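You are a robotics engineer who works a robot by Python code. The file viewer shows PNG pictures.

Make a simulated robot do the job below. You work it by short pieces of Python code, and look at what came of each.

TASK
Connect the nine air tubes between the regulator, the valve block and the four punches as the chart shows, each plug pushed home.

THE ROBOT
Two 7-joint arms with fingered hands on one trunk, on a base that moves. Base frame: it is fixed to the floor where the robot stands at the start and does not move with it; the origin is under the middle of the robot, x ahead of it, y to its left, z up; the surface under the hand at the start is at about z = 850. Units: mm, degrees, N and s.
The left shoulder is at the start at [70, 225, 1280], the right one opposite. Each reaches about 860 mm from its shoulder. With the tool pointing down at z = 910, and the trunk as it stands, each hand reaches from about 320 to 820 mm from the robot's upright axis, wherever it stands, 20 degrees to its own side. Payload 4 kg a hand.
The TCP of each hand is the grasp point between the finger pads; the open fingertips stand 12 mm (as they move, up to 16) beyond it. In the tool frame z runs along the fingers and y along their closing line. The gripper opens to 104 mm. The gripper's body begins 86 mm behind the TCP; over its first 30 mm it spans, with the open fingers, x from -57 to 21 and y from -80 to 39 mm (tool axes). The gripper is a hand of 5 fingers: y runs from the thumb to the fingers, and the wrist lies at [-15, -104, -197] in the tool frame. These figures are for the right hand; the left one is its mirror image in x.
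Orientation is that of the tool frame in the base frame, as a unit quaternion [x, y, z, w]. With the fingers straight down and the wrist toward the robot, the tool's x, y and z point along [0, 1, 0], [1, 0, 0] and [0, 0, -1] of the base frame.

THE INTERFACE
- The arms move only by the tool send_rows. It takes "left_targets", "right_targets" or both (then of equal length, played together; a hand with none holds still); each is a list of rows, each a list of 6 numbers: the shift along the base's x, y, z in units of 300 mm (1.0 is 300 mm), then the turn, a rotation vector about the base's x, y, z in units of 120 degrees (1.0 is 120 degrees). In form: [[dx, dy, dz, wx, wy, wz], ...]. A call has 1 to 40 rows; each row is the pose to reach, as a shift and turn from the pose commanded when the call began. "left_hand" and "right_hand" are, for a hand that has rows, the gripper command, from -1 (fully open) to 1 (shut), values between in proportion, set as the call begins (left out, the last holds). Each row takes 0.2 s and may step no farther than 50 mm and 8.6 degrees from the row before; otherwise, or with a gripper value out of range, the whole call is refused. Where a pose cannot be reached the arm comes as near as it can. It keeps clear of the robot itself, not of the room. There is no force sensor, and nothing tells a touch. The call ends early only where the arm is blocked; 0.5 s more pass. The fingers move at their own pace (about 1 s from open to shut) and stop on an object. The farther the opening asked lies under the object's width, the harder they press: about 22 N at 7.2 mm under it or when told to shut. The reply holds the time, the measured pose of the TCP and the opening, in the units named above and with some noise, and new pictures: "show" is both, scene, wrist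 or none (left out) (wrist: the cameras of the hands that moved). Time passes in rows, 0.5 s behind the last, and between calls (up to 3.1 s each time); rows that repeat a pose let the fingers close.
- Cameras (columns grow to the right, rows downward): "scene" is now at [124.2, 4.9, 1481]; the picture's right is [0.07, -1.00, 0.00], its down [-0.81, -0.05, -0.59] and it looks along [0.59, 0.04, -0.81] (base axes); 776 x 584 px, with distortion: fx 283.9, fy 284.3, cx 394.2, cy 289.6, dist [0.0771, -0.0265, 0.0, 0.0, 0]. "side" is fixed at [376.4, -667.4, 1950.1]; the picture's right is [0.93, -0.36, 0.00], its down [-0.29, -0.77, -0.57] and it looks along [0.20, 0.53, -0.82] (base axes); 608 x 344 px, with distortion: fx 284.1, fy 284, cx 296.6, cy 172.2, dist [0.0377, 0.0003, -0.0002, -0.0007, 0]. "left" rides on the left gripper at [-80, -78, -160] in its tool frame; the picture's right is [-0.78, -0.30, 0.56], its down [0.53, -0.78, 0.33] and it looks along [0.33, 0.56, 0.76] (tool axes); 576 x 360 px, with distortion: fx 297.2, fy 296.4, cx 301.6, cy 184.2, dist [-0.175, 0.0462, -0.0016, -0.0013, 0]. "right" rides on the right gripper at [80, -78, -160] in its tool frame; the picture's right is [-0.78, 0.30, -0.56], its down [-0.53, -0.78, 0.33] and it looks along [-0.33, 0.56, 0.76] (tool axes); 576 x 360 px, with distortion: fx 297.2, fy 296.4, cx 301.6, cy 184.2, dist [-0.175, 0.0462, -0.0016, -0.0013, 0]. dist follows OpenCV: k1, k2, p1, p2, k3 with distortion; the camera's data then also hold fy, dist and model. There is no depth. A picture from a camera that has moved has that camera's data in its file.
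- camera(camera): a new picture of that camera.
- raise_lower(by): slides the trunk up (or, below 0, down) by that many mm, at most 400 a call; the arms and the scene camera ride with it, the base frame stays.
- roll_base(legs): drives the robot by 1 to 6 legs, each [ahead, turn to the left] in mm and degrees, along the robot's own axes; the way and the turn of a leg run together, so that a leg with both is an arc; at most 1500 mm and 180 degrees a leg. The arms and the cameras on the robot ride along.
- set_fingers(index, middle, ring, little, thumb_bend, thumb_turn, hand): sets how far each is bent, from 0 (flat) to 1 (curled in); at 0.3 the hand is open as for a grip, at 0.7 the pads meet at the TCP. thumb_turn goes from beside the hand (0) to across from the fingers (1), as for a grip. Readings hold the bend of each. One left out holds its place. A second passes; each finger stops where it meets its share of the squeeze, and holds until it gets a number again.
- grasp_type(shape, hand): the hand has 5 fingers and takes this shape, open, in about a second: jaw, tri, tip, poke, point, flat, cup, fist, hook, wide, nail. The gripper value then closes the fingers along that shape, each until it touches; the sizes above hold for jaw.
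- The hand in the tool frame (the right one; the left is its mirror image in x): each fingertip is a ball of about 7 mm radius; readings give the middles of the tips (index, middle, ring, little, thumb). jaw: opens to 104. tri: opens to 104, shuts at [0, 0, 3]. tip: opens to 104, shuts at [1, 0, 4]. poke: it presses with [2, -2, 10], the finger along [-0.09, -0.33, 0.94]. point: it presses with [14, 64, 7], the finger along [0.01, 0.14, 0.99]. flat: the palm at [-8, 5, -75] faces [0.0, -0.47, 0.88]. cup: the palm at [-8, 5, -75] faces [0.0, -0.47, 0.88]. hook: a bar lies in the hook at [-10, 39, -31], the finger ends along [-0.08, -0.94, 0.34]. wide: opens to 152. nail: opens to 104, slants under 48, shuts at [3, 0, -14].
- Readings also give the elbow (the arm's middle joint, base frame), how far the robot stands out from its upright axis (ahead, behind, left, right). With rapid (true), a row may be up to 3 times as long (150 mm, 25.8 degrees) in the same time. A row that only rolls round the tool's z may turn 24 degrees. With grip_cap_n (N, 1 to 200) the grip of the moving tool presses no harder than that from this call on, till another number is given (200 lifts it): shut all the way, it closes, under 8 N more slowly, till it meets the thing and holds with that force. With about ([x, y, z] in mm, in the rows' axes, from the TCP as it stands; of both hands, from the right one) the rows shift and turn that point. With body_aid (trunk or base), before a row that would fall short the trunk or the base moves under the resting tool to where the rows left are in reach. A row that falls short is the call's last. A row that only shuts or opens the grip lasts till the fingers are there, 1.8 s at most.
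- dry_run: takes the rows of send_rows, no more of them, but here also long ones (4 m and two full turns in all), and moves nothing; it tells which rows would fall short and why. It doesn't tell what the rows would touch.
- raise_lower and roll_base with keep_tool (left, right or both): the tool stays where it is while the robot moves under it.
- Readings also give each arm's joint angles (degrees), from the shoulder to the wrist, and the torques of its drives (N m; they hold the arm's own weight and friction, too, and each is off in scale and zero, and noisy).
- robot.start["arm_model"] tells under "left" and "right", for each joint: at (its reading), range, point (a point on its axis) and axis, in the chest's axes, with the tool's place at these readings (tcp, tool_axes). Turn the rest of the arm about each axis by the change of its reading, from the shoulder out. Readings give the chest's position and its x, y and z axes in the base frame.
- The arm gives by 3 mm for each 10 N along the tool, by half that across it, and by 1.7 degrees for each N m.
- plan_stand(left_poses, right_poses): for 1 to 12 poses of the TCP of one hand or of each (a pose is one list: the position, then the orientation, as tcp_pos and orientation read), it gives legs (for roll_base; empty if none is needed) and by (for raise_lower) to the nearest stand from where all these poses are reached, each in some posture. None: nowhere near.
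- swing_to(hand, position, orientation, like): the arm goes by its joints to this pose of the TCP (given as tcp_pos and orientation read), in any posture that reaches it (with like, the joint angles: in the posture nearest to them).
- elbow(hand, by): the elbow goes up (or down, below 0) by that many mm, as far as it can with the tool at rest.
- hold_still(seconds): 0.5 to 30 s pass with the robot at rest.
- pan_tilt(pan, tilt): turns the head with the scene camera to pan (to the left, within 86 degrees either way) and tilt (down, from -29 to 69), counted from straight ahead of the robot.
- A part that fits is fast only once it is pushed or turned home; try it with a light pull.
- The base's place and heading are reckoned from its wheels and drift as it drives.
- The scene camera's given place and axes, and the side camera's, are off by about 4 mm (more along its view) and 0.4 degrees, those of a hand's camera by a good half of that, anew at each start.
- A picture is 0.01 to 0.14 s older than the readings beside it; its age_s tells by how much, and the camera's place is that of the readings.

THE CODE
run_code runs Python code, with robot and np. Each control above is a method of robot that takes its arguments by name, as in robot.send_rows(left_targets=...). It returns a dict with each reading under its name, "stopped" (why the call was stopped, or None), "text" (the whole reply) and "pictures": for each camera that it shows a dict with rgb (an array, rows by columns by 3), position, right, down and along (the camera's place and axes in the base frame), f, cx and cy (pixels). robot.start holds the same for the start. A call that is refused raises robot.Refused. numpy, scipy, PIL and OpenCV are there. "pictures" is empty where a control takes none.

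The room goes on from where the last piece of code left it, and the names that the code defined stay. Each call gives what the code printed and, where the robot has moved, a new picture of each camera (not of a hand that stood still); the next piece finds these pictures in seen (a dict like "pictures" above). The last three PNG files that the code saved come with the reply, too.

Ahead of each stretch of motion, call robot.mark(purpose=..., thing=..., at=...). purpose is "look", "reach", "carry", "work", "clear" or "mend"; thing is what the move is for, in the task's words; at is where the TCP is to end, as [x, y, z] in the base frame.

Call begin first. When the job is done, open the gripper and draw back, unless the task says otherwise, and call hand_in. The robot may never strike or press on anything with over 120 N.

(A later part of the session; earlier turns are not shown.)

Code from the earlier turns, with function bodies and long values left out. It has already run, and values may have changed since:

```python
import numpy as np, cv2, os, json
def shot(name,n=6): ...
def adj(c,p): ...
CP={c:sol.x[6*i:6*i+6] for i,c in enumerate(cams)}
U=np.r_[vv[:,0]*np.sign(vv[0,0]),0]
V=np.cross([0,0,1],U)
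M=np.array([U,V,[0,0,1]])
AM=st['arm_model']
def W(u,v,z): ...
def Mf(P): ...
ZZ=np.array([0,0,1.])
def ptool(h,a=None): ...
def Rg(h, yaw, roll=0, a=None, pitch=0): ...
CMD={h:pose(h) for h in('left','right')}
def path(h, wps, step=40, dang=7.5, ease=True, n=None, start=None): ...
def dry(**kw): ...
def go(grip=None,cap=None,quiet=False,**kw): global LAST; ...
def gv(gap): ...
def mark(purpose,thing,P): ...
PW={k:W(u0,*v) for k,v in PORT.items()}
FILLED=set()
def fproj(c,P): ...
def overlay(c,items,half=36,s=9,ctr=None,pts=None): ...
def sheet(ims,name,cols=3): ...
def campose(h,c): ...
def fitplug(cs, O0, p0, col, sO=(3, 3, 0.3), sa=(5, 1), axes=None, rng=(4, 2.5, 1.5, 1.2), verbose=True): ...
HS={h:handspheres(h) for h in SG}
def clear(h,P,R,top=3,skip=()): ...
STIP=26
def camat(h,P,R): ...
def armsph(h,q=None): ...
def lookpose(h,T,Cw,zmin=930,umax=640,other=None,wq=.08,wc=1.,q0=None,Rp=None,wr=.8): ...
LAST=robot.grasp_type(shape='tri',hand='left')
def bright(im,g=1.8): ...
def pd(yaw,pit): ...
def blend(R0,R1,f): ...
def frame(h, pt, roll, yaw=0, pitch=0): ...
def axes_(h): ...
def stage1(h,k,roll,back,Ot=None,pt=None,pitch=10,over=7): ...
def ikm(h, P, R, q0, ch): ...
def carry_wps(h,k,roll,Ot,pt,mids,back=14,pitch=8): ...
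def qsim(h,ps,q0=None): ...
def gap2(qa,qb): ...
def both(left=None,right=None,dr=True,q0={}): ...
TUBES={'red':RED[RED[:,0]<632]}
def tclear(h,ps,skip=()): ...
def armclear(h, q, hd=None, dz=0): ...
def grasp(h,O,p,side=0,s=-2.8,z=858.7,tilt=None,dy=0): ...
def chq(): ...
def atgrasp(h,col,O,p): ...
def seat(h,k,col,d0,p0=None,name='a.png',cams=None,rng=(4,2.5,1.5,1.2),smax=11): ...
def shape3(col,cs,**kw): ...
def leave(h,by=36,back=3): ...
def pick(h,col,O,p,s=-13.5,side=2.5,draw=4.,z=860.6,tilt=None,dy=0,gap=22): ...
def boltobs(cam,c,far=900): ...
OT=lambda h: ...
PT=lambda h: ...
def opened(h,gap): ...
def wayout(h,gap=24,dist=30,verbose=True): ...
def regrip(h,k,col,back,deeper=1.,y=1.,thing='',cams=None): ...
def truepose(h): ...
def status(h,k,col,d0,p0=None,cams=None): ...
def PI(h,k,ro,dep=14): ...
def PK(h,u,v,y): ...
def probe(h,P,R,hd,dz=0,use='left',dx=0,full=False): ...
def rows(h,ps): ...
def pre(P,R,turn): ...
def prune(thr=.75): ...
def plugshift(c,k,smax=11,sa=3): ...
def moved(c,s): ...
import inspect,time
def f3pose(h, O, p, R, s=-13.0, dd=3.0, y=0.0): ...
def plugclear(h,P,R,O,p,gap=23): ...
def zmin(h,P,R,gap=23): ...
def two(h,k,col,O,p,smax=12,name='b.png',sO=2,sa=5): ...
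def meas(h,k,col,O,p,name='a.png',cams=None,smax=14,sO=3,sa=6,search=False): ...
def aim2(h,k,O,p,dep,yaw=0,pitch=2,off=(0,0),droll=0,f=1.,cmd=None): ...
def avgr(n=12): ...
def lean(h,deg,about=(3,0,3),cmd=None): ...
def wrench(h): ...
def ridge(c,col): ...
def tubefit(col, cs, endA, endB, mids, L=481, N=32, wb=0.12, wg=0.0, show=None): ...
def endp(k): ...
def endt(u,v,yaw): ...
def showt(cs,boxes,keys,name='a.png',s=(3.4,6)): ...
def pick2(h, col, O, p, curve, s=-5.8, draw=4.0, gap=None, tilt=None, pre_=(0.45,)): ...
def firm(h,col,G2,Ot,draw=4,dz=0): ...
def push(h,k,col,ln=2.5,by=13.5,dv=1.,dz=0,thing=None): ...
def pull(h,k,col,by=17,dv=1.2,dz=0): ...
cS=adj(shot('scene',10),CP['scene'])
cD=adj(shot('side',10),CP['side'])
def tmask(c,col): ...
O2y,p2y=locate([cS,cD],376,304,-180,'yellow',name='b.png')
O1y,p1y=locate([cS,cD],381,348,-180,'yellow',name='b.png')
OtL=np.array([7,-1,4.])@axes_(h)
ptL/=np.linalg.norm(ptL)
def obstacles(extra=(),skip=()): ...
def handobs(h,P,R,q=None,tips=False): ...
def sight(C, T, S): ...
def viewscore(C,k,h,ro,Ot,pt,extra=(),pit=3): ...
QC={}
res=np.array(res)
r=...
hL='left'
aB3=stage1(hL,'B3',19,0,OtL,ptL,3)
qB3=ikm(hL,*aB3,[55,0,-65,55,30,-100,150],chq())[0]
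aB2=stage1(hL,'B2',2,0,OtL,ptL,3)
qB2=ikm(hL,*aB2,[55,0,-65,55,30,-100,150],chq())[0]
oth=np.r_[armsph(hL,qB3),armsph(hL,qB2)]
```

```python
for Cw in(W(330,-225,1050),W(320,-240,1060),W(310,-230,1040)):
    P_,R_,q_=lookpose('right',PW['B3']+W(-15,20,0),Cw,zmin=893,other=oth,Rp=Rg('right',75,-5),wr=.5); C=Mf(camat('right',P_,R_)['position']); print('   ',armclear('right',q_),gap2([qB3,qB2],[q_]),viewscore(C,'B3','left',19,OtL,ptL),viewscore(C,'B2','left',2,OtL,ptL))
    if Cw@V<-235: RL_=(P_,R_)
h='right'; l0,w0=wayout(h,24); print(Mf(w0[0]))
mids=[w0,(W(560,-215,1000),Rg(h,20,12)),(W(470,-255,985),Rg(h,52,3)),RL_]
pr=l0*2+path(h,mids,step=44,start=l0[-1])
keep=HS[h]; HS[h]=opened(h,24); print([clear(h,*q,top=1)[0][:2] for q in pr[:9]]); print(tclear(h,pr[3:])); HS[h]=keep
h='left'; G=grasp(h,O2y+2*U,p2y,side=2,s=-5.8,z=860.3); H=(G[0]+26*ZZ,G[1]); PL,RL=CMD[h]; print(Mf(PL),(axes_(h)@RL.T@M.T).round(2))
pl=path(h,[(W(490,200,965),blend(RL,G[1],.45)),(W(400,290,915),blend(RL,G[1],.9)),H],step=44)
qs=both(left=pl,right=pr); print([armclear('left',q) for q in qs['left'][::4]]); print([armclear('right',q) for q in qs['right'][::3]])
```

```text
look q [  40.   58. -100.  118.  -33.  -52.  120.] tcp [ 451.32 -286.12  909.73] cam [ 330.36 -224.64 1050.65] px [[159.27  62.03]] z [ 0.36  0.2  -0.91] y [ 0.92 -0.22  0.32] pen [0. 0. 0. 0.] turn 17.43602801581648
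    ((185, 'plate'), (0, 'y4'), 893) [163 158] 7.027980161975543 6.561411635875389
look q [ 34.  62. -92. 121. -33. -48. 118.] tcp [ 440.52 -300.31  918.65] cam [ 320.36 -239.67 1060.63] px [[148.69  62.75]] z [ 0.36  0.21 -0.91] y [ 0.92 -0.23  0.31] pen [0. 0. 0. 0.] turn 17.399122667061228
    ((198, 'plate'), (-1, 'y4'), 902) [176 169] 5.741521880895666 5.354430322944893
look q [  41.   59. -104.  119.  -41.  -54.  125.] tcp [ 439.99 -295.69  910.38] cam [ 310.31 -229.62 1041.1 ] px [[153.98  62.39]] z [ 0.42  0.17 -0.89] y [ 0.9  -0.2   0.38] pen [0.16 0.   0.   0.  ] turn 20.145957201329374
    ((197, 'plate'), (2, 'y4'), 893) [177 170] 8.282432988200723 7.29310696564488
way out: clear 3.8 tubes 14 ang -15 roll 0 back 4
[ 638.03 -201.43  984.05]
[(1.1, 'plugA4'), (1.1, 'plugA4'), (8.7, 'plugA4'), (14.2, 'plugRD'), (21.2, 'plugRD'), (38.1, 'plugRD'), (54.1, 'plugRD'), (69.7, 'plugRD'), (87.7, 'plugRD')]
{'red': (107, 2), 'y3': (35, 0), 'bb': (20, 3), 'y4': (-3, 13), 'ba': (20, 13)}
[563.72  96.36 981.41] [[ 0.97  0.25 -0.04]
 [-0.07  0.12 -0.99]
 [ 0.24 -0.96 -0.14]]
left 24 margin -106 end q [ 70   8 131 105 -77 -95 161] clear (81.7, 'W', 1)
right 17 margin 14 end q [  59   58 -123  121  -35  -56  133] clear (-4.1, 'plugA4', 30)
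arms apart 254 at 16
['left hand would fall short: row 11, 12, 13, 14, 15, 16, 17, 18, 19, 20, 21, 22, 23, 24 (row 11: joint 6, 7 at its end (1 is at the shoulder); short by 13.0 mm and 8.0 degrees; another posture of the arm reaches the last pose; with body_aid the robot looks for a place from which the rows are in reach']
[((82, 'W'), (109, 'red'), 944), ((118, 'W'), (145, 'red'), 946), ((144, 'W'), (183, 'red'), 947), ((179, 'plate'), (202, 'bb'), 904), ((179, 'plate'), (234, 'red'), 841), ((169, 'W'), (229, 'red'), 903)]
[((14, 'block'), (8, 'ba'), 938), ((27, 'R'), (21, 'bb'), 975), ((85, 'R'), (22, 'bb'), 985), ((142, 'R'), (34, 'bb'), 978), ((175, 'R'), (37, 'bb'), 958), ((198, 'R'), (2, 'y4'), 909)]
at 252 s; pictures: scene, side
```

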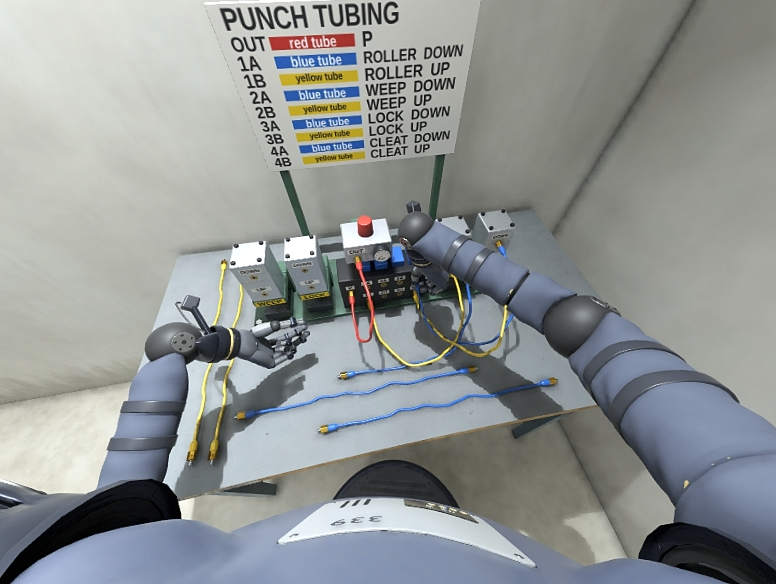

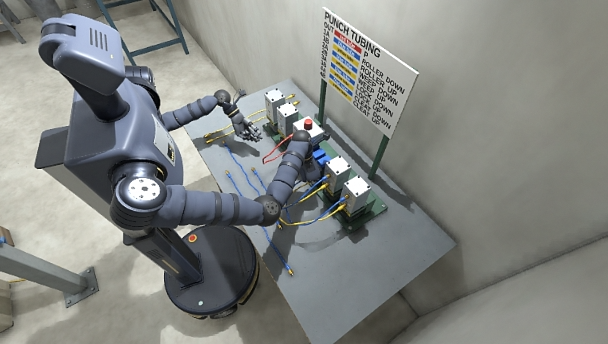

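```python
RL_=(W(392,-285,905),Rg('right',78,-13)); c=camat('right',*RL_); C=Mf(c['position']); print(C,fproj(c,np.array([PW[k] for k in('B3','B2','A2','A3','A1')])).round(0),viewscore(C,'B3','left',19,OtL,ptL),viewscore(C,'B2','left',2,OtL,ptL))
h='right'; mids=[w0,(W(560,-210,1000),Rg(h,20,10)),(W(440,-250,985),Rg(h,55,-3)),RL_]
pr=l0*2+path(h,mids,step=46,start=l0[-1])
keep=HS[h]; HS[h]=opened(h,24); print(tclear(h,pr[3:])); HS[h]=keep
h='left'
pl=path(h,[(W(505,140,970),Rg(h,-35,45)),(W(440,225,950),Rg(h,-105,12)),(W(392,295,912),Rg(h,-165,1)),H],step=44,dang=8.2)
qs=both(left=pl,right=pr); print([armclear('left',q) for q in qs['left'][::4]]); print([armclear('right',q) for q in qs['right'][::3]]); print(np.array(qs['left'][::4]).round(0))
```

```text
[ 291.98 -199.37 1049.69] [[202.   1.]
 [167. -17.]
 [180. -63.]
 [218. -41.]
 [139. -88.]] 10.55080176379432 8.642033949330528
{'red': (100, 3), 'y3': (36, 0), 'bb': (22, 0), 'y4': (35, 11), 'ba': (34, 0)}
left 28 margin 9 end q [-43  42  24 106  88 -79 -90] clear (45.7, 'W', 0)
right 16 margin 10 end q [  61   53 -129  127  -25  -71  122] clear (-4.1, 'plugA4', 30)
arms apart 243 at 8
['every row is in reach']
[((65, 'W'), (106, 'red'), 944), ((50, 'W'), (125, 'red'), 950), ((87, 'W'), (152, 'red'), 949), ((132, 'W'), (191, 'red'), 943), ((166, 'W'), (222, 'red'), 937), ((194, 'W'), (252, 'bb'), 924), ((219, 'W'), (278, 'bb'), 901)]
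[((14, 'block'), (8, 'ba'), 938), ((27, 'R'), (22, 'bb'), 976), ((86, 'R'), (28, 'bb'), 986), ((155, 'R'), (48, 'bb'), 981), ((212, 'R'), (51, 'y4'), 955), ((238, 'plate'), (40, 'y4'), 890)]
[[-14.  23.  13. 115.  63. -81. 122.]
 [ -9.  37.   4. 118.  59. -91. 110.]
 [ -6.  48.  -7. 123.  52. -95.  97.]
 [-21.  58.  -4. 131.  45. -78.  74.]
 [-48.  63.  11. 135.  36. -56.  48.]
 [-49.  36.  29. 128.  64. -63. -26.]
 [-48.  38.  31. 115.  84. -73. -72.]]
at 252 s; pictures: scene, side
```

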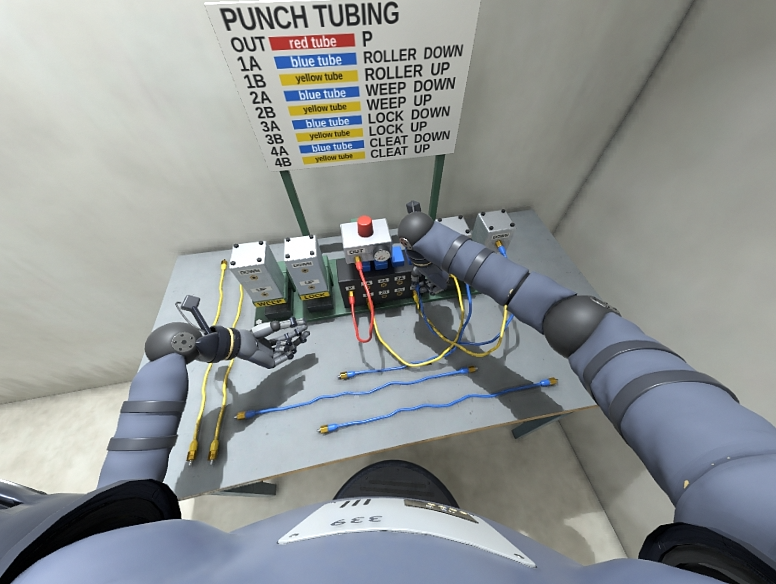

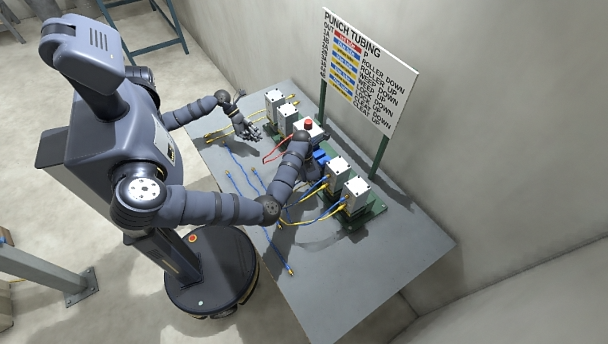

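```python
for yw,ro,pi in((100,-13,0),(105,-15,-8),(95,-15,-12)):
    RL_=(W(395,-285,905),Rg('right',yw,ro,pitch=-pi)); c=camat('right',*RL_); C=Mf(c['position']); q,e,m=ikm('right',*RL_,[50,50,-110,120,-25,-60,120],chq())
    print(C.round(),fproj(c,np.array([PW[k] for k in('B3','B2','A2','A3','A1')])).round(0).tolist(),round(viewscore(C,'B3','left',19,OtL,ptL)),round(viewscore(C,'B2','left',2,OtL,ptL)),q.round(),round(m),armclear('right',q))
h='left'; midsL=[(385,270,905,-160,0,0),(410,170,935,-118,2,0),(425,30,940,-80,5,2),(450,-90,940,-48,10,3),(530,-140,935,-18,16,4),(595,-150,912,-3,19,3)]
wp=carry_wps(h,'B3',19,OtL,ptL,midsL,15,1); pc=path(h,wp,step=40,start=G)
print(len(pc),tclear(h,pc),[clear(h,*q,top=1)[0][:2] for q in pc[-9:]])
print(dry(left=pl[3::4]+[H]+pc[1::2]+[pc[-1],stage1(h,'B3',19,-22,OtL,ptL,3)])[:400])
```

```text
[ 270. -243. 1050.] [[285.0, 37.0], [259.0, 18.0], [278.0, -17.0], [305.0, 4.0], [251.0, -37.0]] 9 8 [  56.   64. -119.  123.  -31.  -40.  107.] 21 ((232, 'plate'), (34, 'y4'), 890)
[ 267. -275. 1053.] [[295.0, 58.0], [270.0, 42.0], [284.0, 8.0], [311.0, 24.0], [258.0, -7.0]] 7 5 [  52.   67. -112.  118.  -44.  -24.  120.] 26 ((231, 'plate'), (33, 'y4'), 889)
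[ 272. -263. 1056.] [[259.0, 49.0], [230.0, 37.0], [239.0, 0.0], [269.0, 13.0], [210.0, -12.0]] 7 6 [  49.   67. -112.  120.  -44.  -33.  127.] 24 ((233, 'plate'), (35, 'y4'), 889)
27 {'red': (11, 20), 'y3': (42, 26), 'bb': (70, 20), 'y4': (22, 26), 'ba': (16, 24)} [(153.0, 'plugP'), (146.2, 'plugP'), (135.5, 'plugOUT'), (115.2, 'gauge'), (88.2, 'gauge'), (58.2, 'gauge'), (30.8, 'reg'), (15.1, 'reg'), (8.8, 'plugA4')]
left hand would fall short: row 20, 21, 22, 23 (row 20: the arm would meet the other arm; short by 5.0 mm and 2.0 degrees; the last pose is in reach with the trunk moved by -300.0 mm; with body_aid the robot looks for a place from which the rows are in reach)
left fingertips at the last pose, as now bent (base frame): [[678.0, 18.0, 894.0], [661.0, 12.0, 891.0], [640.0, 0.0, 953.0], [629.0, -3.0,
at 252 s; pictures: scene, side
```

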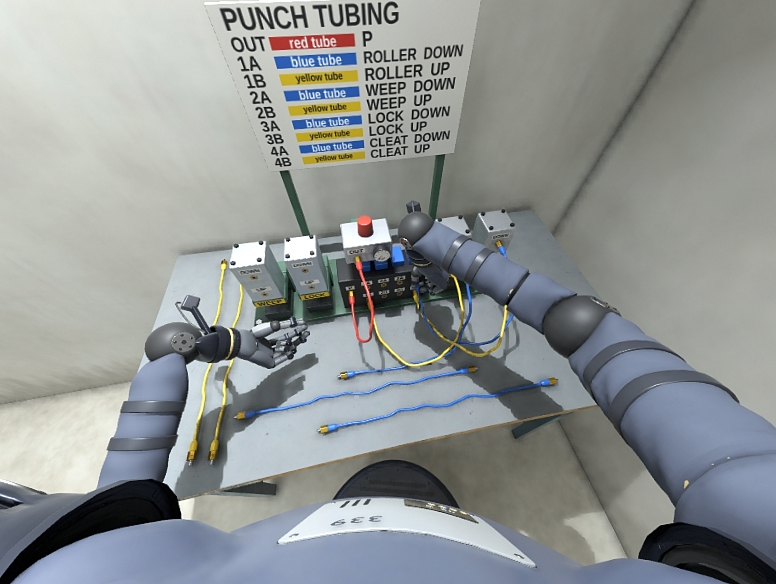

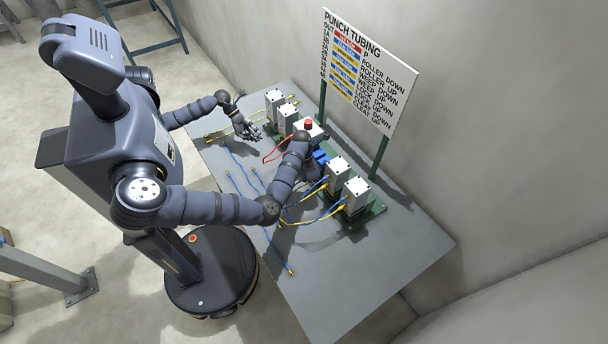

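```python
for T,yw,ro,pi in(((400,-280,915),92,-27,-8),((405,-280,925),90,-30,-5),((400,-275,915),97,-22,-10)):
    X=(W(*T),Rg('right',yw,ro,pitch=-pi)); c=camat('right',*X); C=Mf(c['position']); q,e,m=ikm('right',*X,[50,50,-110,120,-25,-60,120],chq())
    print(C.round(),fproj(c,np.array([PW[k] for k in('B3','B2','A2','A3','A1')])).round(0).tolist(),round(viewscore(C,'B3','left',19,OtL,ptL)),round(viewscore(C,'B2','left',2,OtL,ptL)),q.round(),round(m),armclear('right',q))
    if yw==92: RL_=X
h='right'; mids=[w0,(W(560,-210,1000),Rg(h,22,10)),(W(440,-250,985),Rg(h,62,-10)),RL_]
pr=l0*2+path(h,mids,step=46,start=l0[-1],dang=8)
keep=HS[h]; HS[h]=opened(h,24); print(tclear(h,pr[3:])); HS[h]=keep
qs=both(left=[CMD['left']]*4+pl,right=pr); qc=qsim('left',pc,qs['left'][-1])[0]; print(gap2(qc,[qs['right'][-1]]).min())
```

```text
[ 251. -238. 1035.] [[229.0, 85.0], [201.0, 72.0], [212.0, 37.0], [242.0, 51.0], [184.0, 24.0]] 10 9 [  46.   63. -117.  120.  -59.  -52.  133.] 24 ((236, 'plate'), (37, 'y4'), 897)
[ 252. -226. 1035.] [[215.0, 94.0], [187.0, 80.0], [200.0, 45.0], [229.0, 60.0], [171.0, 31.0]] 11 10 [  45.   61. -117.  121.  -58.  -58.  129.] 23 ((234, 'plate'), (36, 'y4'), 906)
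[ 259. -252. 1049.] [[257.0, 80.0], [230.0, 67.0], [241.0, 33.0], [269.0, 46.0], [213.0, 20.0]] 9 7 [  48.   65. -114.  120.  -55.  -40.  132.] 24 ((233, 'plate'), (35, 'y4'), 898)
{'red': (100, 3), 'y3': (36, 0), 'bb': (22, 0), 'y4': (34, 13), 'ba': (34, 0)}
left 32 margin 9 end q [-43  42  24 106  88 -79 -90] clear (45.7, 'W', 0)
right 18 margin 9 end q [  56   60 -129  120  -58  -57  137] clear (-4.1, 'plugA4', 30)
arms apart 262 at 0
['every row is in reach']
131
at 252 s; pictures: scene, side
```

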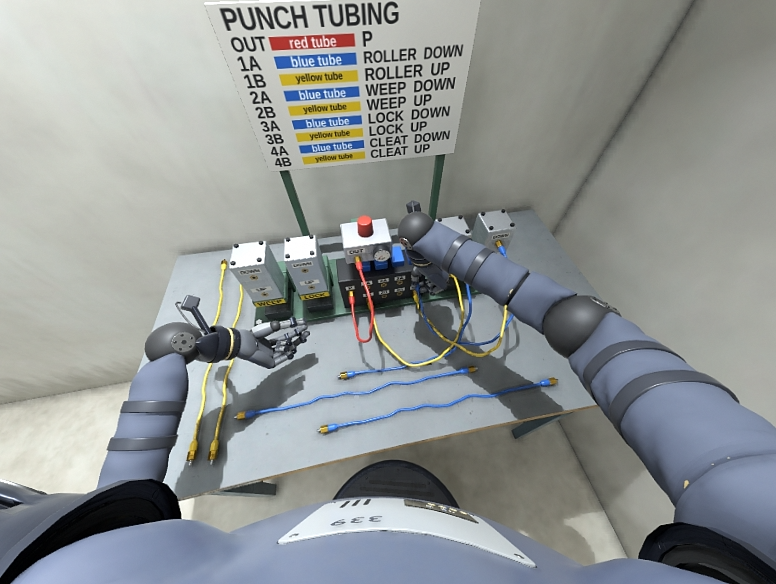

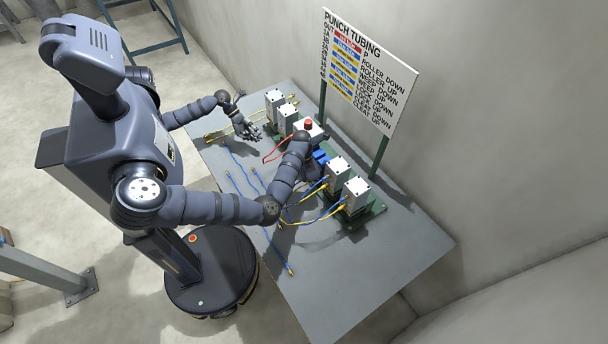

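```python
mark('clear','blue tube: 4A',pr[3][0]); go(right=pr[:4],grip=gv(24)); d_,O_,p_=seat('right','A4','blue',9.7,name='c.png')
h='left'; mark('reach','yellow tube: 3B to LOCK UP',H[0]); go(right=pr[4:],left=pl,grip={'left':gv(21),'right':gv(21)})
O,p=atgrasp(h,'yellow',O2y+2*U,p2y); print(LAST['left_fingertips'])
```

```text
right: uvz [ 623.68 -204.25  990.5 ] err [-2.87  0.19 -0.62] rot [-0.11  0.28  0.2 ] gap 26.0 q [58, 12, -70, 78, 40, -104, 132] chest z 1359.0
depth 10.4 miss [ 0.1 -0.1] yaw -0.8 pitch 3.7
right: uvz [ 399.22 -277.96  915.2 ] err [-0.77  2.05  0.2 ] rot [-0.23  0.13 -0.28] gap 21.5 q [49, 62, -121, 120, -58, -54, 134] chest z 1358.2
left: uvz [385.79 302.68 887.7 ] err [-0.55 -1.19  1.4 ] rot [-0.12 -0.12 -0.21] gap 21.2 q [-48, 50, 21, 106, 95, -70, -90] chest z 1358.2
plug [380.17 305.03 858.3 ] yaw 179.6 in hand [ 6.7  -1.38 27.92] [ 0.48 -0.02] tips z [np.float64(883.1), np.float64(882.3), np.float64(882.7)]
[[-9.5, 18.3, 4.5], [9.4, 18.6, 3.4], [24.9, -6.7, -55.0], [36.2, -7.9, -61.5], [-0.2, -18.8, 3.2]]
at 260 s; pictures: scene, right, left, side, c.png, a.png
```

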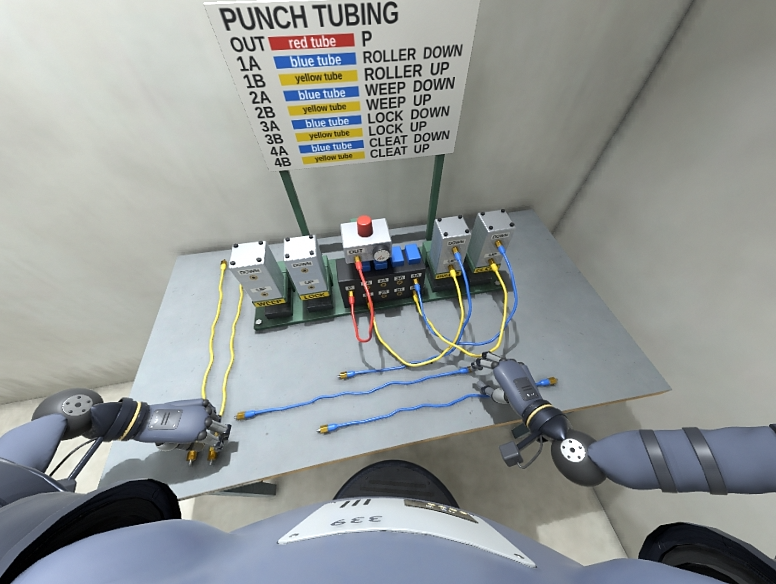

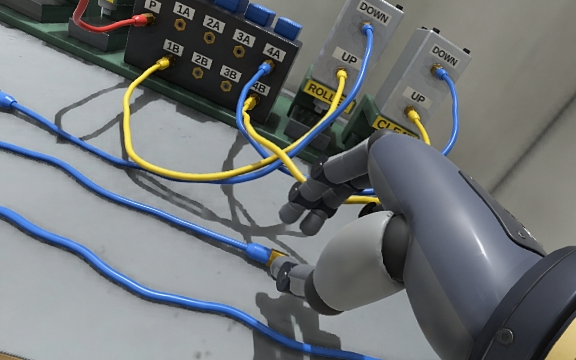

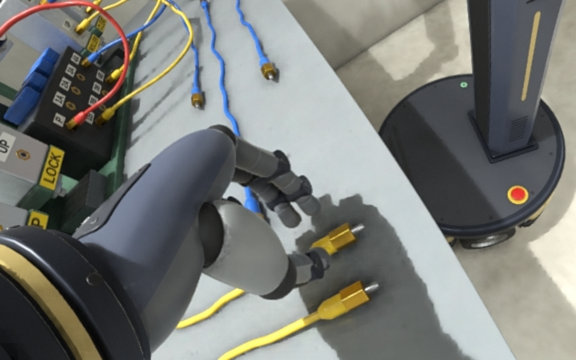

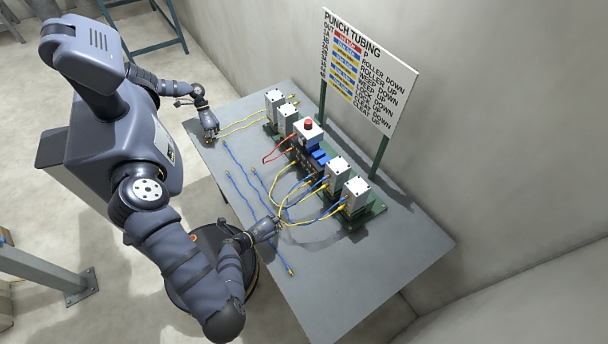

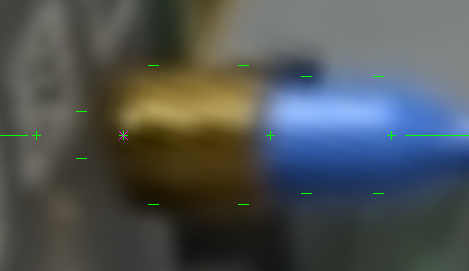

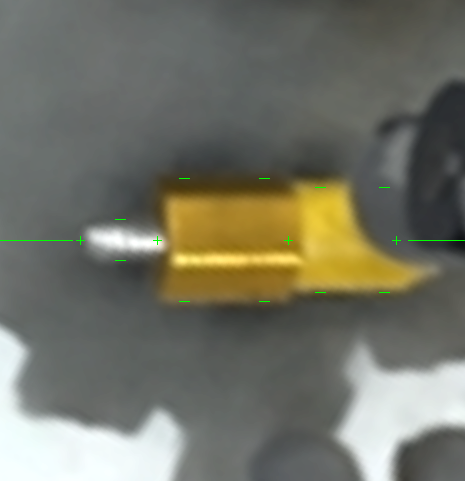

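```python
O=O-.7*p; mark('reach','yellow tube: 3B to LOCK UP',grasp(h,O,p,side=-6,s=-5.8,z=860.4)[0])
G2,Ot,pt=pick(h,'yellow',O,p,s=-5.8,side=1.5,draw=8,z=860.4,gap=21)
```

```text
left: uvz [386.8  301.73 862.2 ] err [-0.57 -1.81  1.8 ] rot [-0.12 -0.12 -0.44] gap 21.1 q [-44, 49, 16, 102, 94, -69, -92] chest z 1358.3
left: uvz [388.72 309.3  863.5 ] err [ 1.29 -2.25  3.24] rot [-0.37 -0.32 -0.42] gap 8.8 q [-44, 49, 17, 101, 94, -69, -94] chest z 1357.7
[0.67, 0.68, 0.95, 0.96, 0.65, 1.0] [[-8.8, 11.6, 4.6], [7.5, 8.8, 5.5], [24.9, -6.7, -55.0], [36.2, -7.9, -61.5], [0.4, -16.5, 2.6]]
plug [379.66 312.24 859.5 ] yaw 175.3 pitch -0.6 x [ 4.05 -1.67  0.06 -3.84  0.21  0.25] sd [0.17 0.23 0.49 0.6  0.85] n [35] cost 26.4
left in hand (p,y,d): joint [ 8.85 -1.67  3.56] dir deg [-3.83  0.21] | index [ 9.23 11.6   3.65] middle [-6.88  8.8   6.25] thumb [ -0.13 -16.5    2.63]
at 262 s; pictures: scene, left, side, a.png
```

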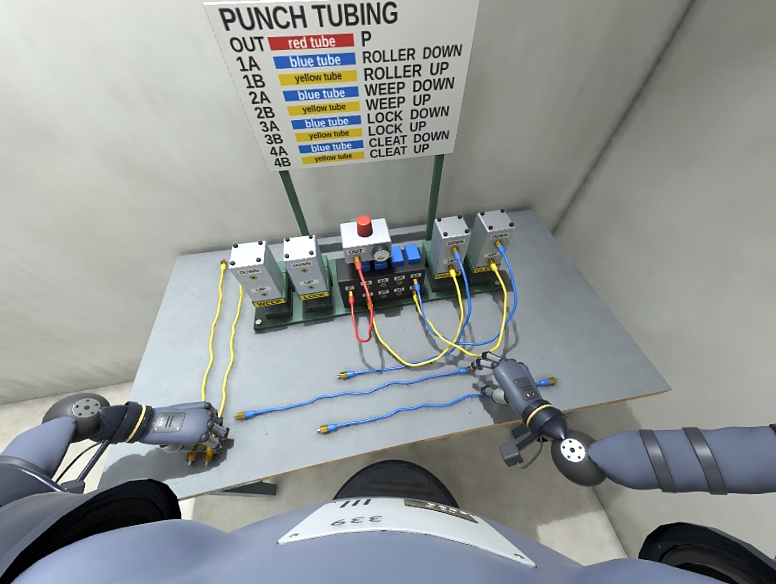

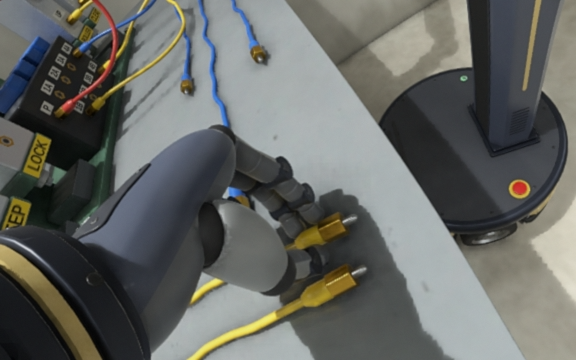

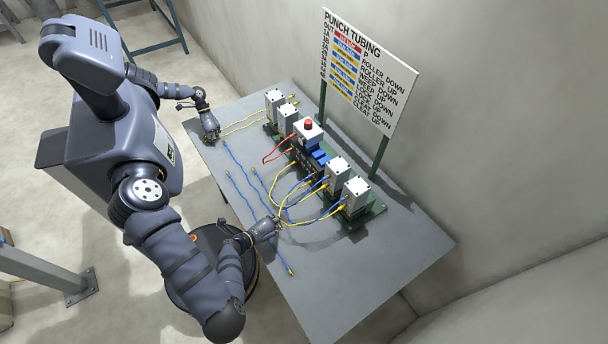

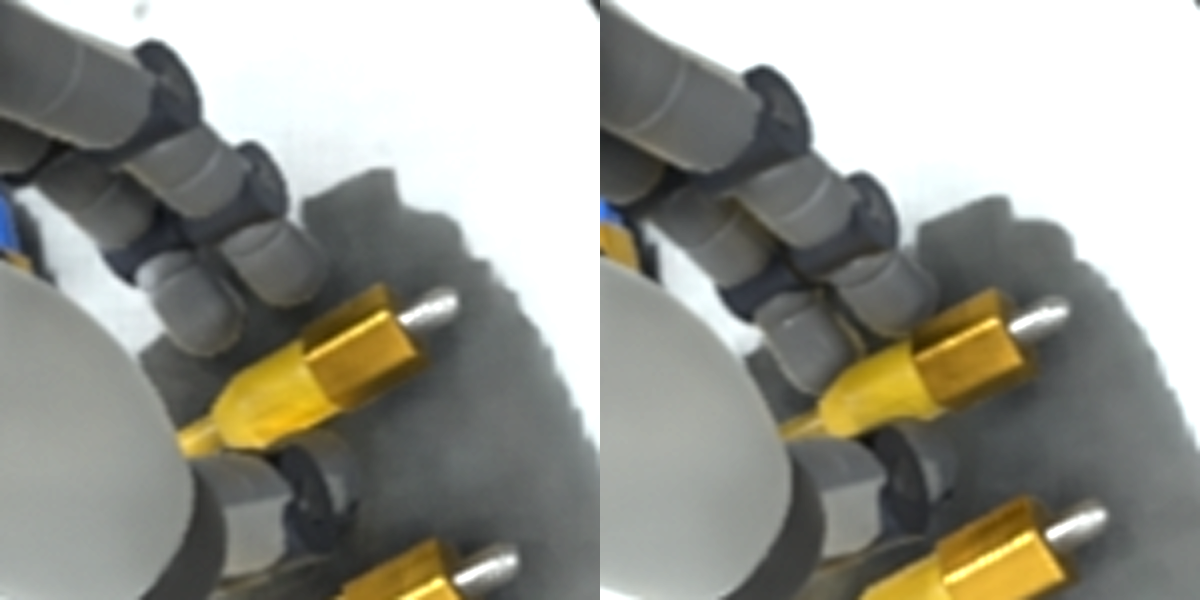

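```python
G3,Ot,pt=firm(h,'yellow',(G2[0]+1.0*(G2[1]@ptool(h)),G2[1]),Ot,3.5,.3)
```

```text
left: uvz [386.82 313.11 862.  ] err [ 0.36 -1.94  1.5 ] rot [-0.24 -0.22 -0.32] gap 6.0 q [-45, 49, 18, 100, 95, -69, -94] chest z 1357.7
[0.7, 0.7, 0.99, 1.0, 0.65, 1.0] [[-10.6, 6.9, 3.3], [9.4, 8.4, 4.1], [24.4, -6.6, -62.3], [35.8, -8.1, -67.3], [0.5, -13.5, 3.6]]
plug [376.88 316.96 858.17] yaw 168.1 pitch 0.1 x [  1.39  -1.12  -0.12 -11.29  -0.54   0.05] sd [0.2  0.24 0.49 0.74 0.94] n [31] cost 31.4
left in hand (p,y,d): joint [10.24 -2.12  3.68] dir deg [-11.08  -0.53] | index [10.89  6.9   2.17] middle [-8.92  8.4   5.06] thumb [ -0.12 -13.5    3.63]
at 263 s; pictures: scene, left, side, a.png
```

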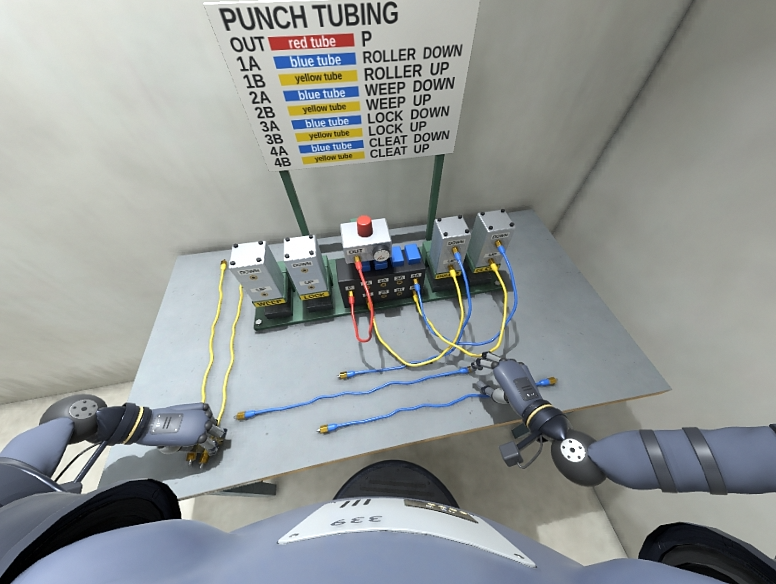

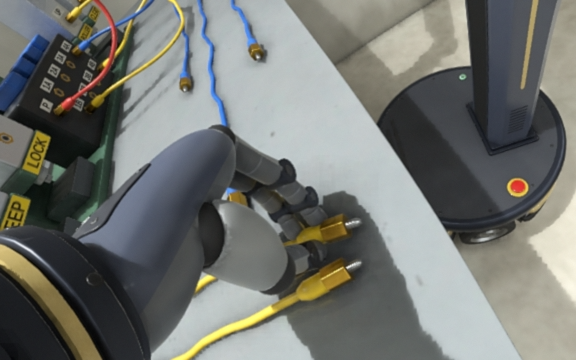

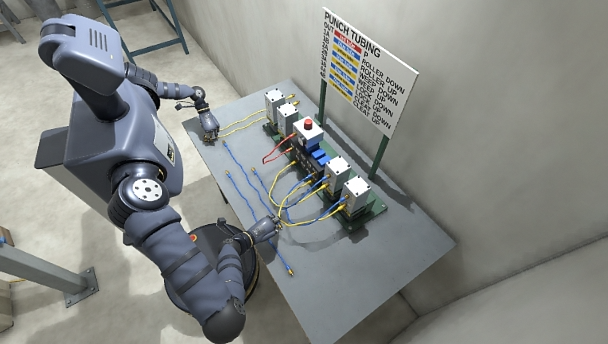

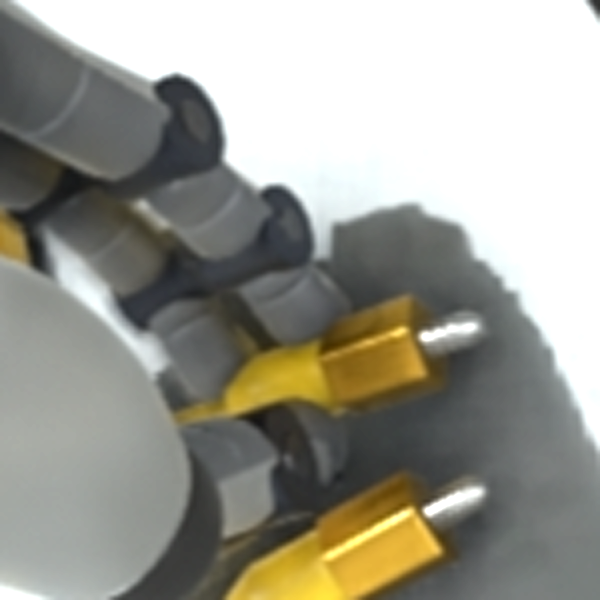

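```python
c1=shot(h,6); cl=adj(c1,CP[h]); cS=adj(shot('scene',12),CP['scene']); P,R=campose(h,c1); ax=axes_(h)
O1y,p1y=fitplug([cl],O1y+8*U,p1y,'yellow',sO=(3,3,.3),rng=(6,4,2.5,1.5))
for dd in(0,2,4):
    Oq,pq=fitplug([cl],P+R@(np.array([10.2+(3.7-dd)*.45,-2.1-(3.7-dd)*.5,dd])@ax),R@pt,'yellow',sO=(2,2,.2),sa=(5,5),axes=ax@R.T); print('  ',ax@R.T@(Oq-P),np.degrees(ax@R.T@pq)[1:])
sheet([bright(overlay(cS,[(P+R@Ot,R@pt),(O1y,p1y)],half=16,s=22),1.3),bright(overlay(cl,[(P+R@Ot,R@pt),(O1y,p1y)],half=60,s=6,pts=np.array([P+R@np.array(LAST[h+'_fingertips'][i]) for i in(0,1,4)])),1.5)],'a.png',2)
```

```text
plug [388.1  346.19 858.21] yaw -178.4 pitch 0.1 x [-1.73  0.62  0.02  4.42  0.05  0.28] sd [0.15 0.12 0.3  0.55 0.87] n [34] cost 33.8
plug [375.79 318.76 861.81] yaw 167.0 pitch 1.9 x [-0.36  0.15 -0.   -1.13 -1.84 -0.11] sd [0.16 0.13 0.2  0.97 1.95] n [31] cost 24.0
   [11.51 -3.8  -0.  ] [-12.15  -2.36]
plug [376.22 317.96 859.83] yaw 167.0 pitch 4.0 x [ 0.11 -0.1  -0.   -1.11 -4.02 -0.05] sd [0.17 0.13 0.2  1.05 2.17] n [30] cost 19.7
   [11.07 -3.05  2.  ] [-12.1   -4.52]
plug [376.62 317.1  857.85] yaw 166.8 pitch 5.4 x [ 0.61 -0.29 -0.01 -1.28 -5.44  0.01] sd [0.18 0.13 0.2  1.11 2.35] n [30] cost 19.1
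   [10.67 -2.24  3.99] [-12.24  -5.91]
at 263 s; pictures: a.png
```

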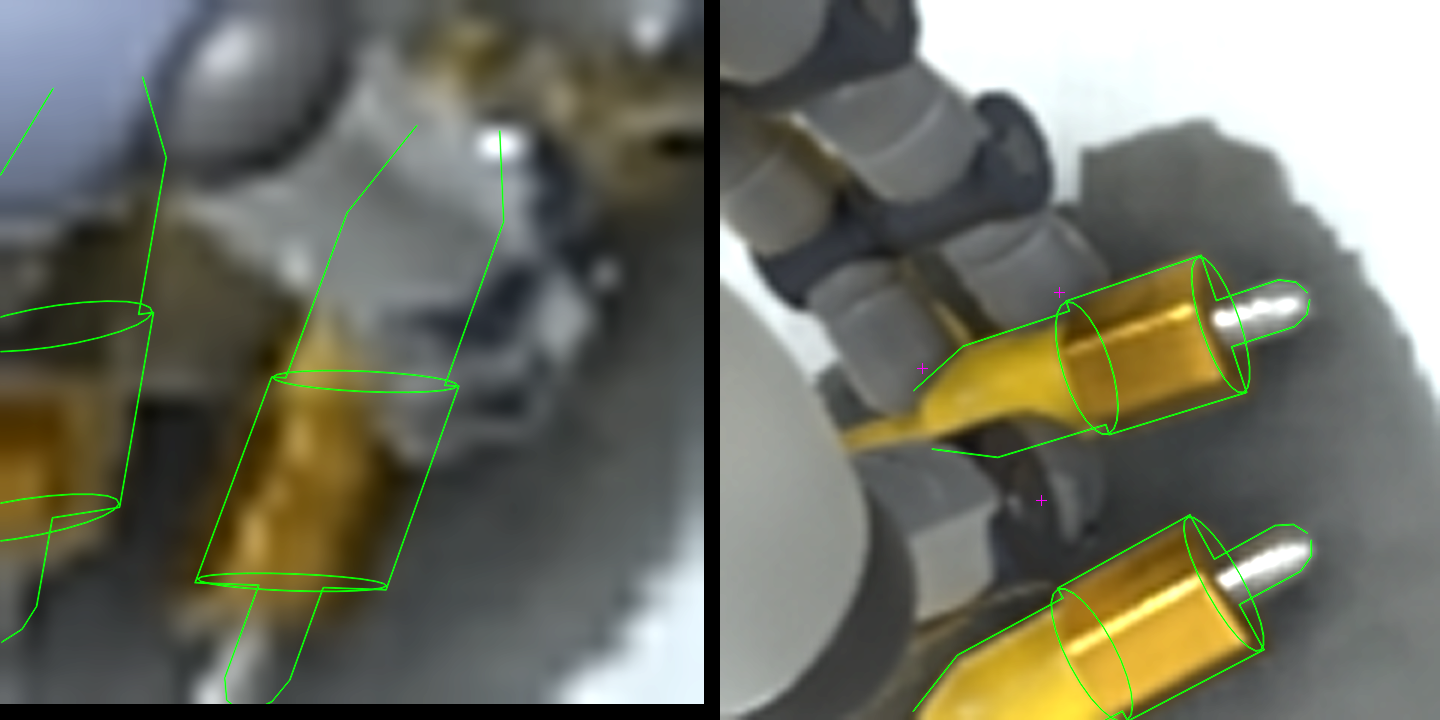

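```python
Ot=np.array([11.2,-3.3,1.3])@ax; pt=np.array([1,-.2,-.06])@ax; pt/=np.linalg.norm(pt)
def stage2(h,k,roll,back,Ot,pt,yaw=0,pitch=0):
    R=frame(h,pt,roll,yaw,pitch); return PW[k]-pd(yaw,pitch)*back-R@(Ot+pt*STIP),R
for yw,pi in((0,2),(-3,3),(-5,4)):
  for ro in(14,17,20,23):
    a=stage2(h,'B3',ro,-13,Ot,pt,yw,pi); q,e,m=ikm(h,*a,[55,0,-65,55,30,-100,150],chq()); print(yw,pi,ro,clear(h,*a,top=4),{kk:v[0] for kk,v in tclear(h,[a],skip=('bb',)).items()},q.round(),round(e,1),round(m))
```

```text
0 2 14 [(0.2, 'block', 33), (2.8, 'plugA4', 32), (13.6, 'plugB4', 31), (17.4, 'sol', 33)] {'red': 37, 'y3': 45, 'y4': 25, 'ba': 19} [  57.  -10.  -65.   36.   37. -100.  159.] 0.0 9
0 2 17 [(0.2, 'block', 33), (6.1, 'plugA4', 32), (13.3, 'reg', 2), (13.5, 'gauge', 10)] {'red': 35, 'y3': 43, 'y4': 25, 'ba': 22} [  54.   -7.  -62.   41.   35. -100.  159.] 0.0 12
0 2 20 [(0.2, 'block', 33), (3.5, 'reg', 2), (6.0, 'gauge', 10), (9.5, 'plugA4', 32)] {'red': 33, 'y3': 40, 'y4': 26, 'ba': 24} [  52.   -5.  -59.   46.   34. -100.  158.] 0.0 14
0 2 23 [(-6.3, 'reg', 2), (-1.1, 'gauge', 10), (0.2, 'block', 33), (12.9, 'plugA4', 32)] {'red': 32, 'y3': 38, 'y4': 26, 'ba': 27} [  50.   -3.  -56.   50.   33. -100.  158.] 0.0 14
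-3 3 14 [(2.0, 'block', 33), (3.6, 'plugA4', 32), (14.1, 'plugB4', 31), (19.2, 'sol', 33)] {'red': 35, 'y3': 43, 'y4': 26, 'ba': 18} [  56.   -8.  -67.   39.   37. -100.  158.] 0.0 11
-3 3 17 [(1.8, 'block', 33), (7.0, 'plugA4', 32), (13.1, 'gauge', 10), (15.8, 'plugB4', 31)] {'red': 33, 'y3': 40, 'y4': 26, 'ba': 21} [  54.   -6.  -63.   44.   35. -100.  158.] 0.0 13
-3 3 20 [(1.6, 'block', 33), (5.8, 'gauge', 10), (6.1, 'reg', 2), (10.3, 'plugA4', 32)] {'red': 32, 'y3': 38, 'y4': 26, 'ba': 24} [  52.   -4.  -60.   48.   34. -100.  157.] 0.0 15
-3 3 23 [(-3.6, 'reg', 2), (-1.1, 'gauge', 10), (1.3, 'block', 33), (13.7, 'plugA4', 32)] {'red': 31, 'y3': 36, 'y4': 27, 'ba': 27} [ 50.  -2. -57.  52.  33. -99. 156.] 0.0 16
-5 4 14 [(3.7, 'block', 33), (4.3, 'plugA4', 32), (14.4, 'plugB4', 31), (20.6, 'gauge', 10)] {'red': 34, 'y3': 41, 'y4': 26, 'ba': 18} [  55.   -7.  -67.   42.   36. -100.  158.] 0.0 12
-5 4 17 [(3.3, 'block', 33), (7.6, 'plugA4', 32), (13.2, 'gauge', 10), (16.1, 'plugB4', 31)] {'red': 32, 'y3': 39, 'y4': 27, 'ba': 21} [  53.   -5.  -64.   47.   34. -100.  157.] 0.0 14
-5 4 20 [(2.9, 'block', 33), (6.1, 'gauge', 10), (7.6, 'reg', 2), (11.0, 'plugA4', 32)] {'red': 31, 'y3': 36, 'y4': 27, 'ba': 24} [ 51.  -3. -61.  50.  33. -99. 156.] 0.0 16
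-5 4 23 [(-2.1, 'reg', 2), (-0.5, 'gauge', 10), (2.5, 'block', 33), (14.4, 'plugA4', 32)] {'red': 30, 'y3': 34, 'y4': 27, 'ba': 27} [ 50.  -1. -58.  53.  33. -99. 155.] 0.0 16
at 263 s; pictures: none, as the robot has not moved
```

```python
midsL=[(385,275,903,-165,0,0),(408,175,912,-122,2,0),(420,35,920,-84,4,2),(440,-100,930,-52,8,3),(520,-150,930,-22,14,5),(592,-149,910,-5,17.5,5)]
wp=carry_wps(h,'B3',17.5,Ot,pt,midsL,17,4)[:-1]+[stage2(h,'B3',17.5,17,Ot,pt,-3,4)]
l=[(G3[0]+7*ZZ,G3[1]),(G3[0]+17*ZZ,G3[1])]; ps=l+path(h,wp,step=36,start=l[-1],dang=8)
print(len(ps),tclear(h,ps),[clear(h,*q,top=1)[0][:2] for q in ps[-6:]])
qs=both(left=ps); print([armclear(h,q) for q in qs[h][-14::2]])
print(dry(left=ps[1::2]+[ps[-1],stage2(h,'B3',17.5,-22,Ot,pt,-3,6)])[:300])
```

```text
28 {'red': (27, 21), 'y3': (37, 27), 'bb': (60, 22), 'y4': (24, 27), 'ba': (15, 27)} [(117.8, 'plugRD'), (89.1, 'gauge'), (55.1, 'gauge'), (25.0, 'gauge'), (13.3, 'reg'), (11.4, 'plugA4')]
left 28 margin -12 end q [  45   -5  -54   56   23 -106  158] clear (11.4, 'plugA4', 32)
arms apart 116 at 22
["left hand would fall short: row 17 (row 17: the arm would meet the robot's body; short by 22.0 mm and 5.0 degrees; another posture of the arm reaches the last pose; with body_aid the robot looks for a place from which the rows are in reach)"]
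[((205, 'L'), (99, 'bb'), 907), ((204, 'L'), (66, 'red'), 911), ((196, 'gauge'), (37, 'red'), 916), ((170, 'gauge'), (27, 'red'), 917), ((117, 'gauge'), (25, 'red'), 912), ((53, 'gauge'), (25, 'ba'), 904), ((13, 'reg'), (19, 'ba'), 886)]
left hand would fall short: row 8 (row 8: the arm would meet the robot's body; short by 10.0 mm and 3.0 degrees; another posture of the arm reaches the last pose; with body_aid the robot looks for a place from which the rows are in reach)
left fingertips at the last pose, as now bent (base frame): [
at 263 s; pictures: scene, side
```

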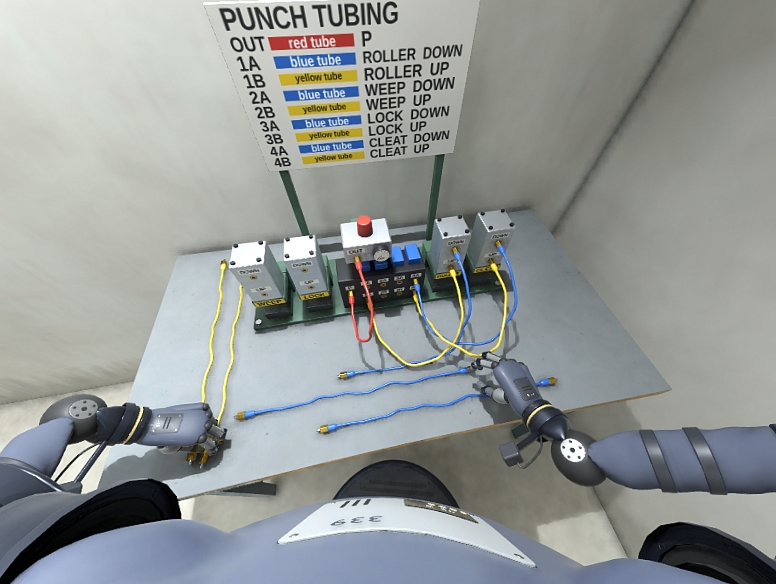

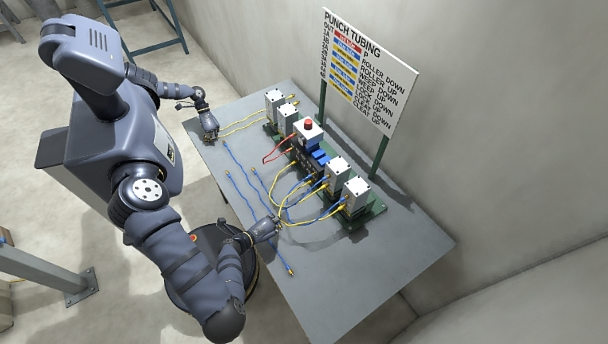

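```python
def trycarry(h,l,mids,last,step=36,dang=8):
    wp=carry_wps(h,'B3',0,Ot,pt,mids,0,0)[:-1]+[last]; ps=l+path(h,wp,step=step,start=l[-1],dang=dang); t=dry(**{h:ps[:40]}); qs,ms=qsim(h,ps)
    print(len(ps),{k:v for k,v in tclear(h,ps).items() if v[0]<40},min(clear(h,*q)[0] for q in ps),'margin',round(min(ms)),int(np.argmin(ms)),t[:150].split('\n')[0]); return ps
last=stage2(h,'B3',17.5,17,Ot,pt,-3,4)
V1=trycarry(h,l,[(390,275,905,-165,0,0),(435,175,925,-118,4,0),(448,35,935,-76,10,2),(450,-100,935,-46,12,3),(522,-150,932,-20,15,5),(592,-149,910,-5,17.5,5)],last)
V2=trycarry(h,l,[(390,275,905,-165,0,0),(435,175,925,-112,8,0),(440,35,935,-68,16,2),(445,-100,935,-42,16,3),(522,-150,932,-20,16,5),(592,-149,910,-5,17.5,5)],last)
V3=trycarry(h,l,[(390,275,905,-165,0,0),(445,175,925,-125,2,0),(460,35,935,-88,5,2),(455,-100,935,-55,10,3),(522,-150,932,-22,15,5),(592,-149,910,-5,17.5,5)],last)
```

```text
29 {'red': (20, 20), 'y3': (37, 28), 'y4': (24, 28), 'ba': (15, 28)} (11.4, 'plugA4', 32) margin -14 24 left hand would fall short: row 22, 23, 24, 25, 26, 27, 28, 29 (row 22: the arm would meet the robot's body; short by 27.0 mm and 8.0 degrees; another
29 {'red': (20, 22), 'y3': (37, 28), 'y4': (24, 28), 'ba': (15, 28)} (11.4, 'plugA4', 32) margin -12 24 left hand would fall short: row 22, 23, 24, 25, 26, 27, 28, 29 (row 22: the arm would meet the robot's body; short by 31.0 mm and 6.0 degrees; another
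28 {'red': (10, 18), 'y3': (37, 27), 'y4': (24, 27), 'ba': (15, 27)} (11.4, 'plugA4', 32) margin -11 23 left hand would fall short: row 20, 21, 22, 23, 24, 25, 26, 27, 28 (row 20: the arm would meet the robot's body; short by 10.0 mm and 4.0 degrees; ano
at 263 s; pictures: scene, side
```

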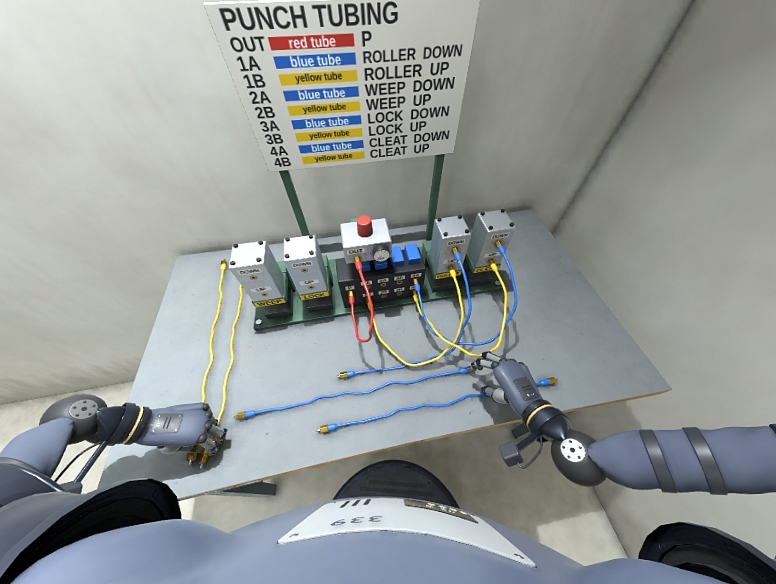

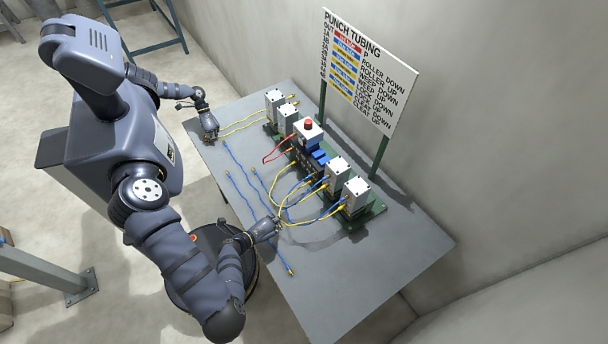

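```python
t0=time.time()
V0=trycarry(h,l,[(385,270,905,-160,0,0),(410,170,935,-118,2,0),(425,30,940,-80,5,2),(450,-90,940,-48,10,3),(530,-140,935,-18,16,4),(595,-150,912,-3,19,3)],last)
print(time.time()-t0, LAST['left_elbow'] if 'left_elbow' in LAST else [k for k in LAST])
r=robot.dry_run(left_targets=rows(h,V0[:14])); print({k:v for k,v in r.items() if k not in('pictures',)})
print(AM['left']['range'])
```

```text
28 {'red': (10, 21), 'y3': (37, 27), 'y4': (24, 26), 'ba': (15, 27)} (11.4, 'plugA4', 32) margin -17 23 left hand would fall short: row 19, 21, 22, 23, 24, 25, 26, 27, 28 (row 19: the arm would meet the robot's body; short by 33.0 mm and 8.0 degrees; ano
4.336015224456787 [43.6, 479.9, 1193.9]
{'stopped': None, 'text': 'every row is in reach\nleft fingertips at the last pose, as now bent (base frame): [[392.0, 199.0, 938.0], [388.0, 217.0, 936.0], [373.0, 232.0, 1002.0], [369.0, 244.0, 1007.0], [370.0, 204.0, 938.0]]', 'every row is in reach': '', 'left fingertips at the last pose, as now bent (base frame)': [[392.0, 199.0, 938.0], [388.0, 217.0, 936.0], [373.0, 232.0, 1002.0], [369.0, 244.0, 1007.0], [370.0, 204.0, 938.0]]}
[[-66.0, 170.0], [-23.0, 147.0], [-147.0, 147.0], [2.0, 144.0], [-164.0, 164.0], [-115.0, 115.0], [-172.0, 172.0]]
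at 263 s; pictures: scene, side
```

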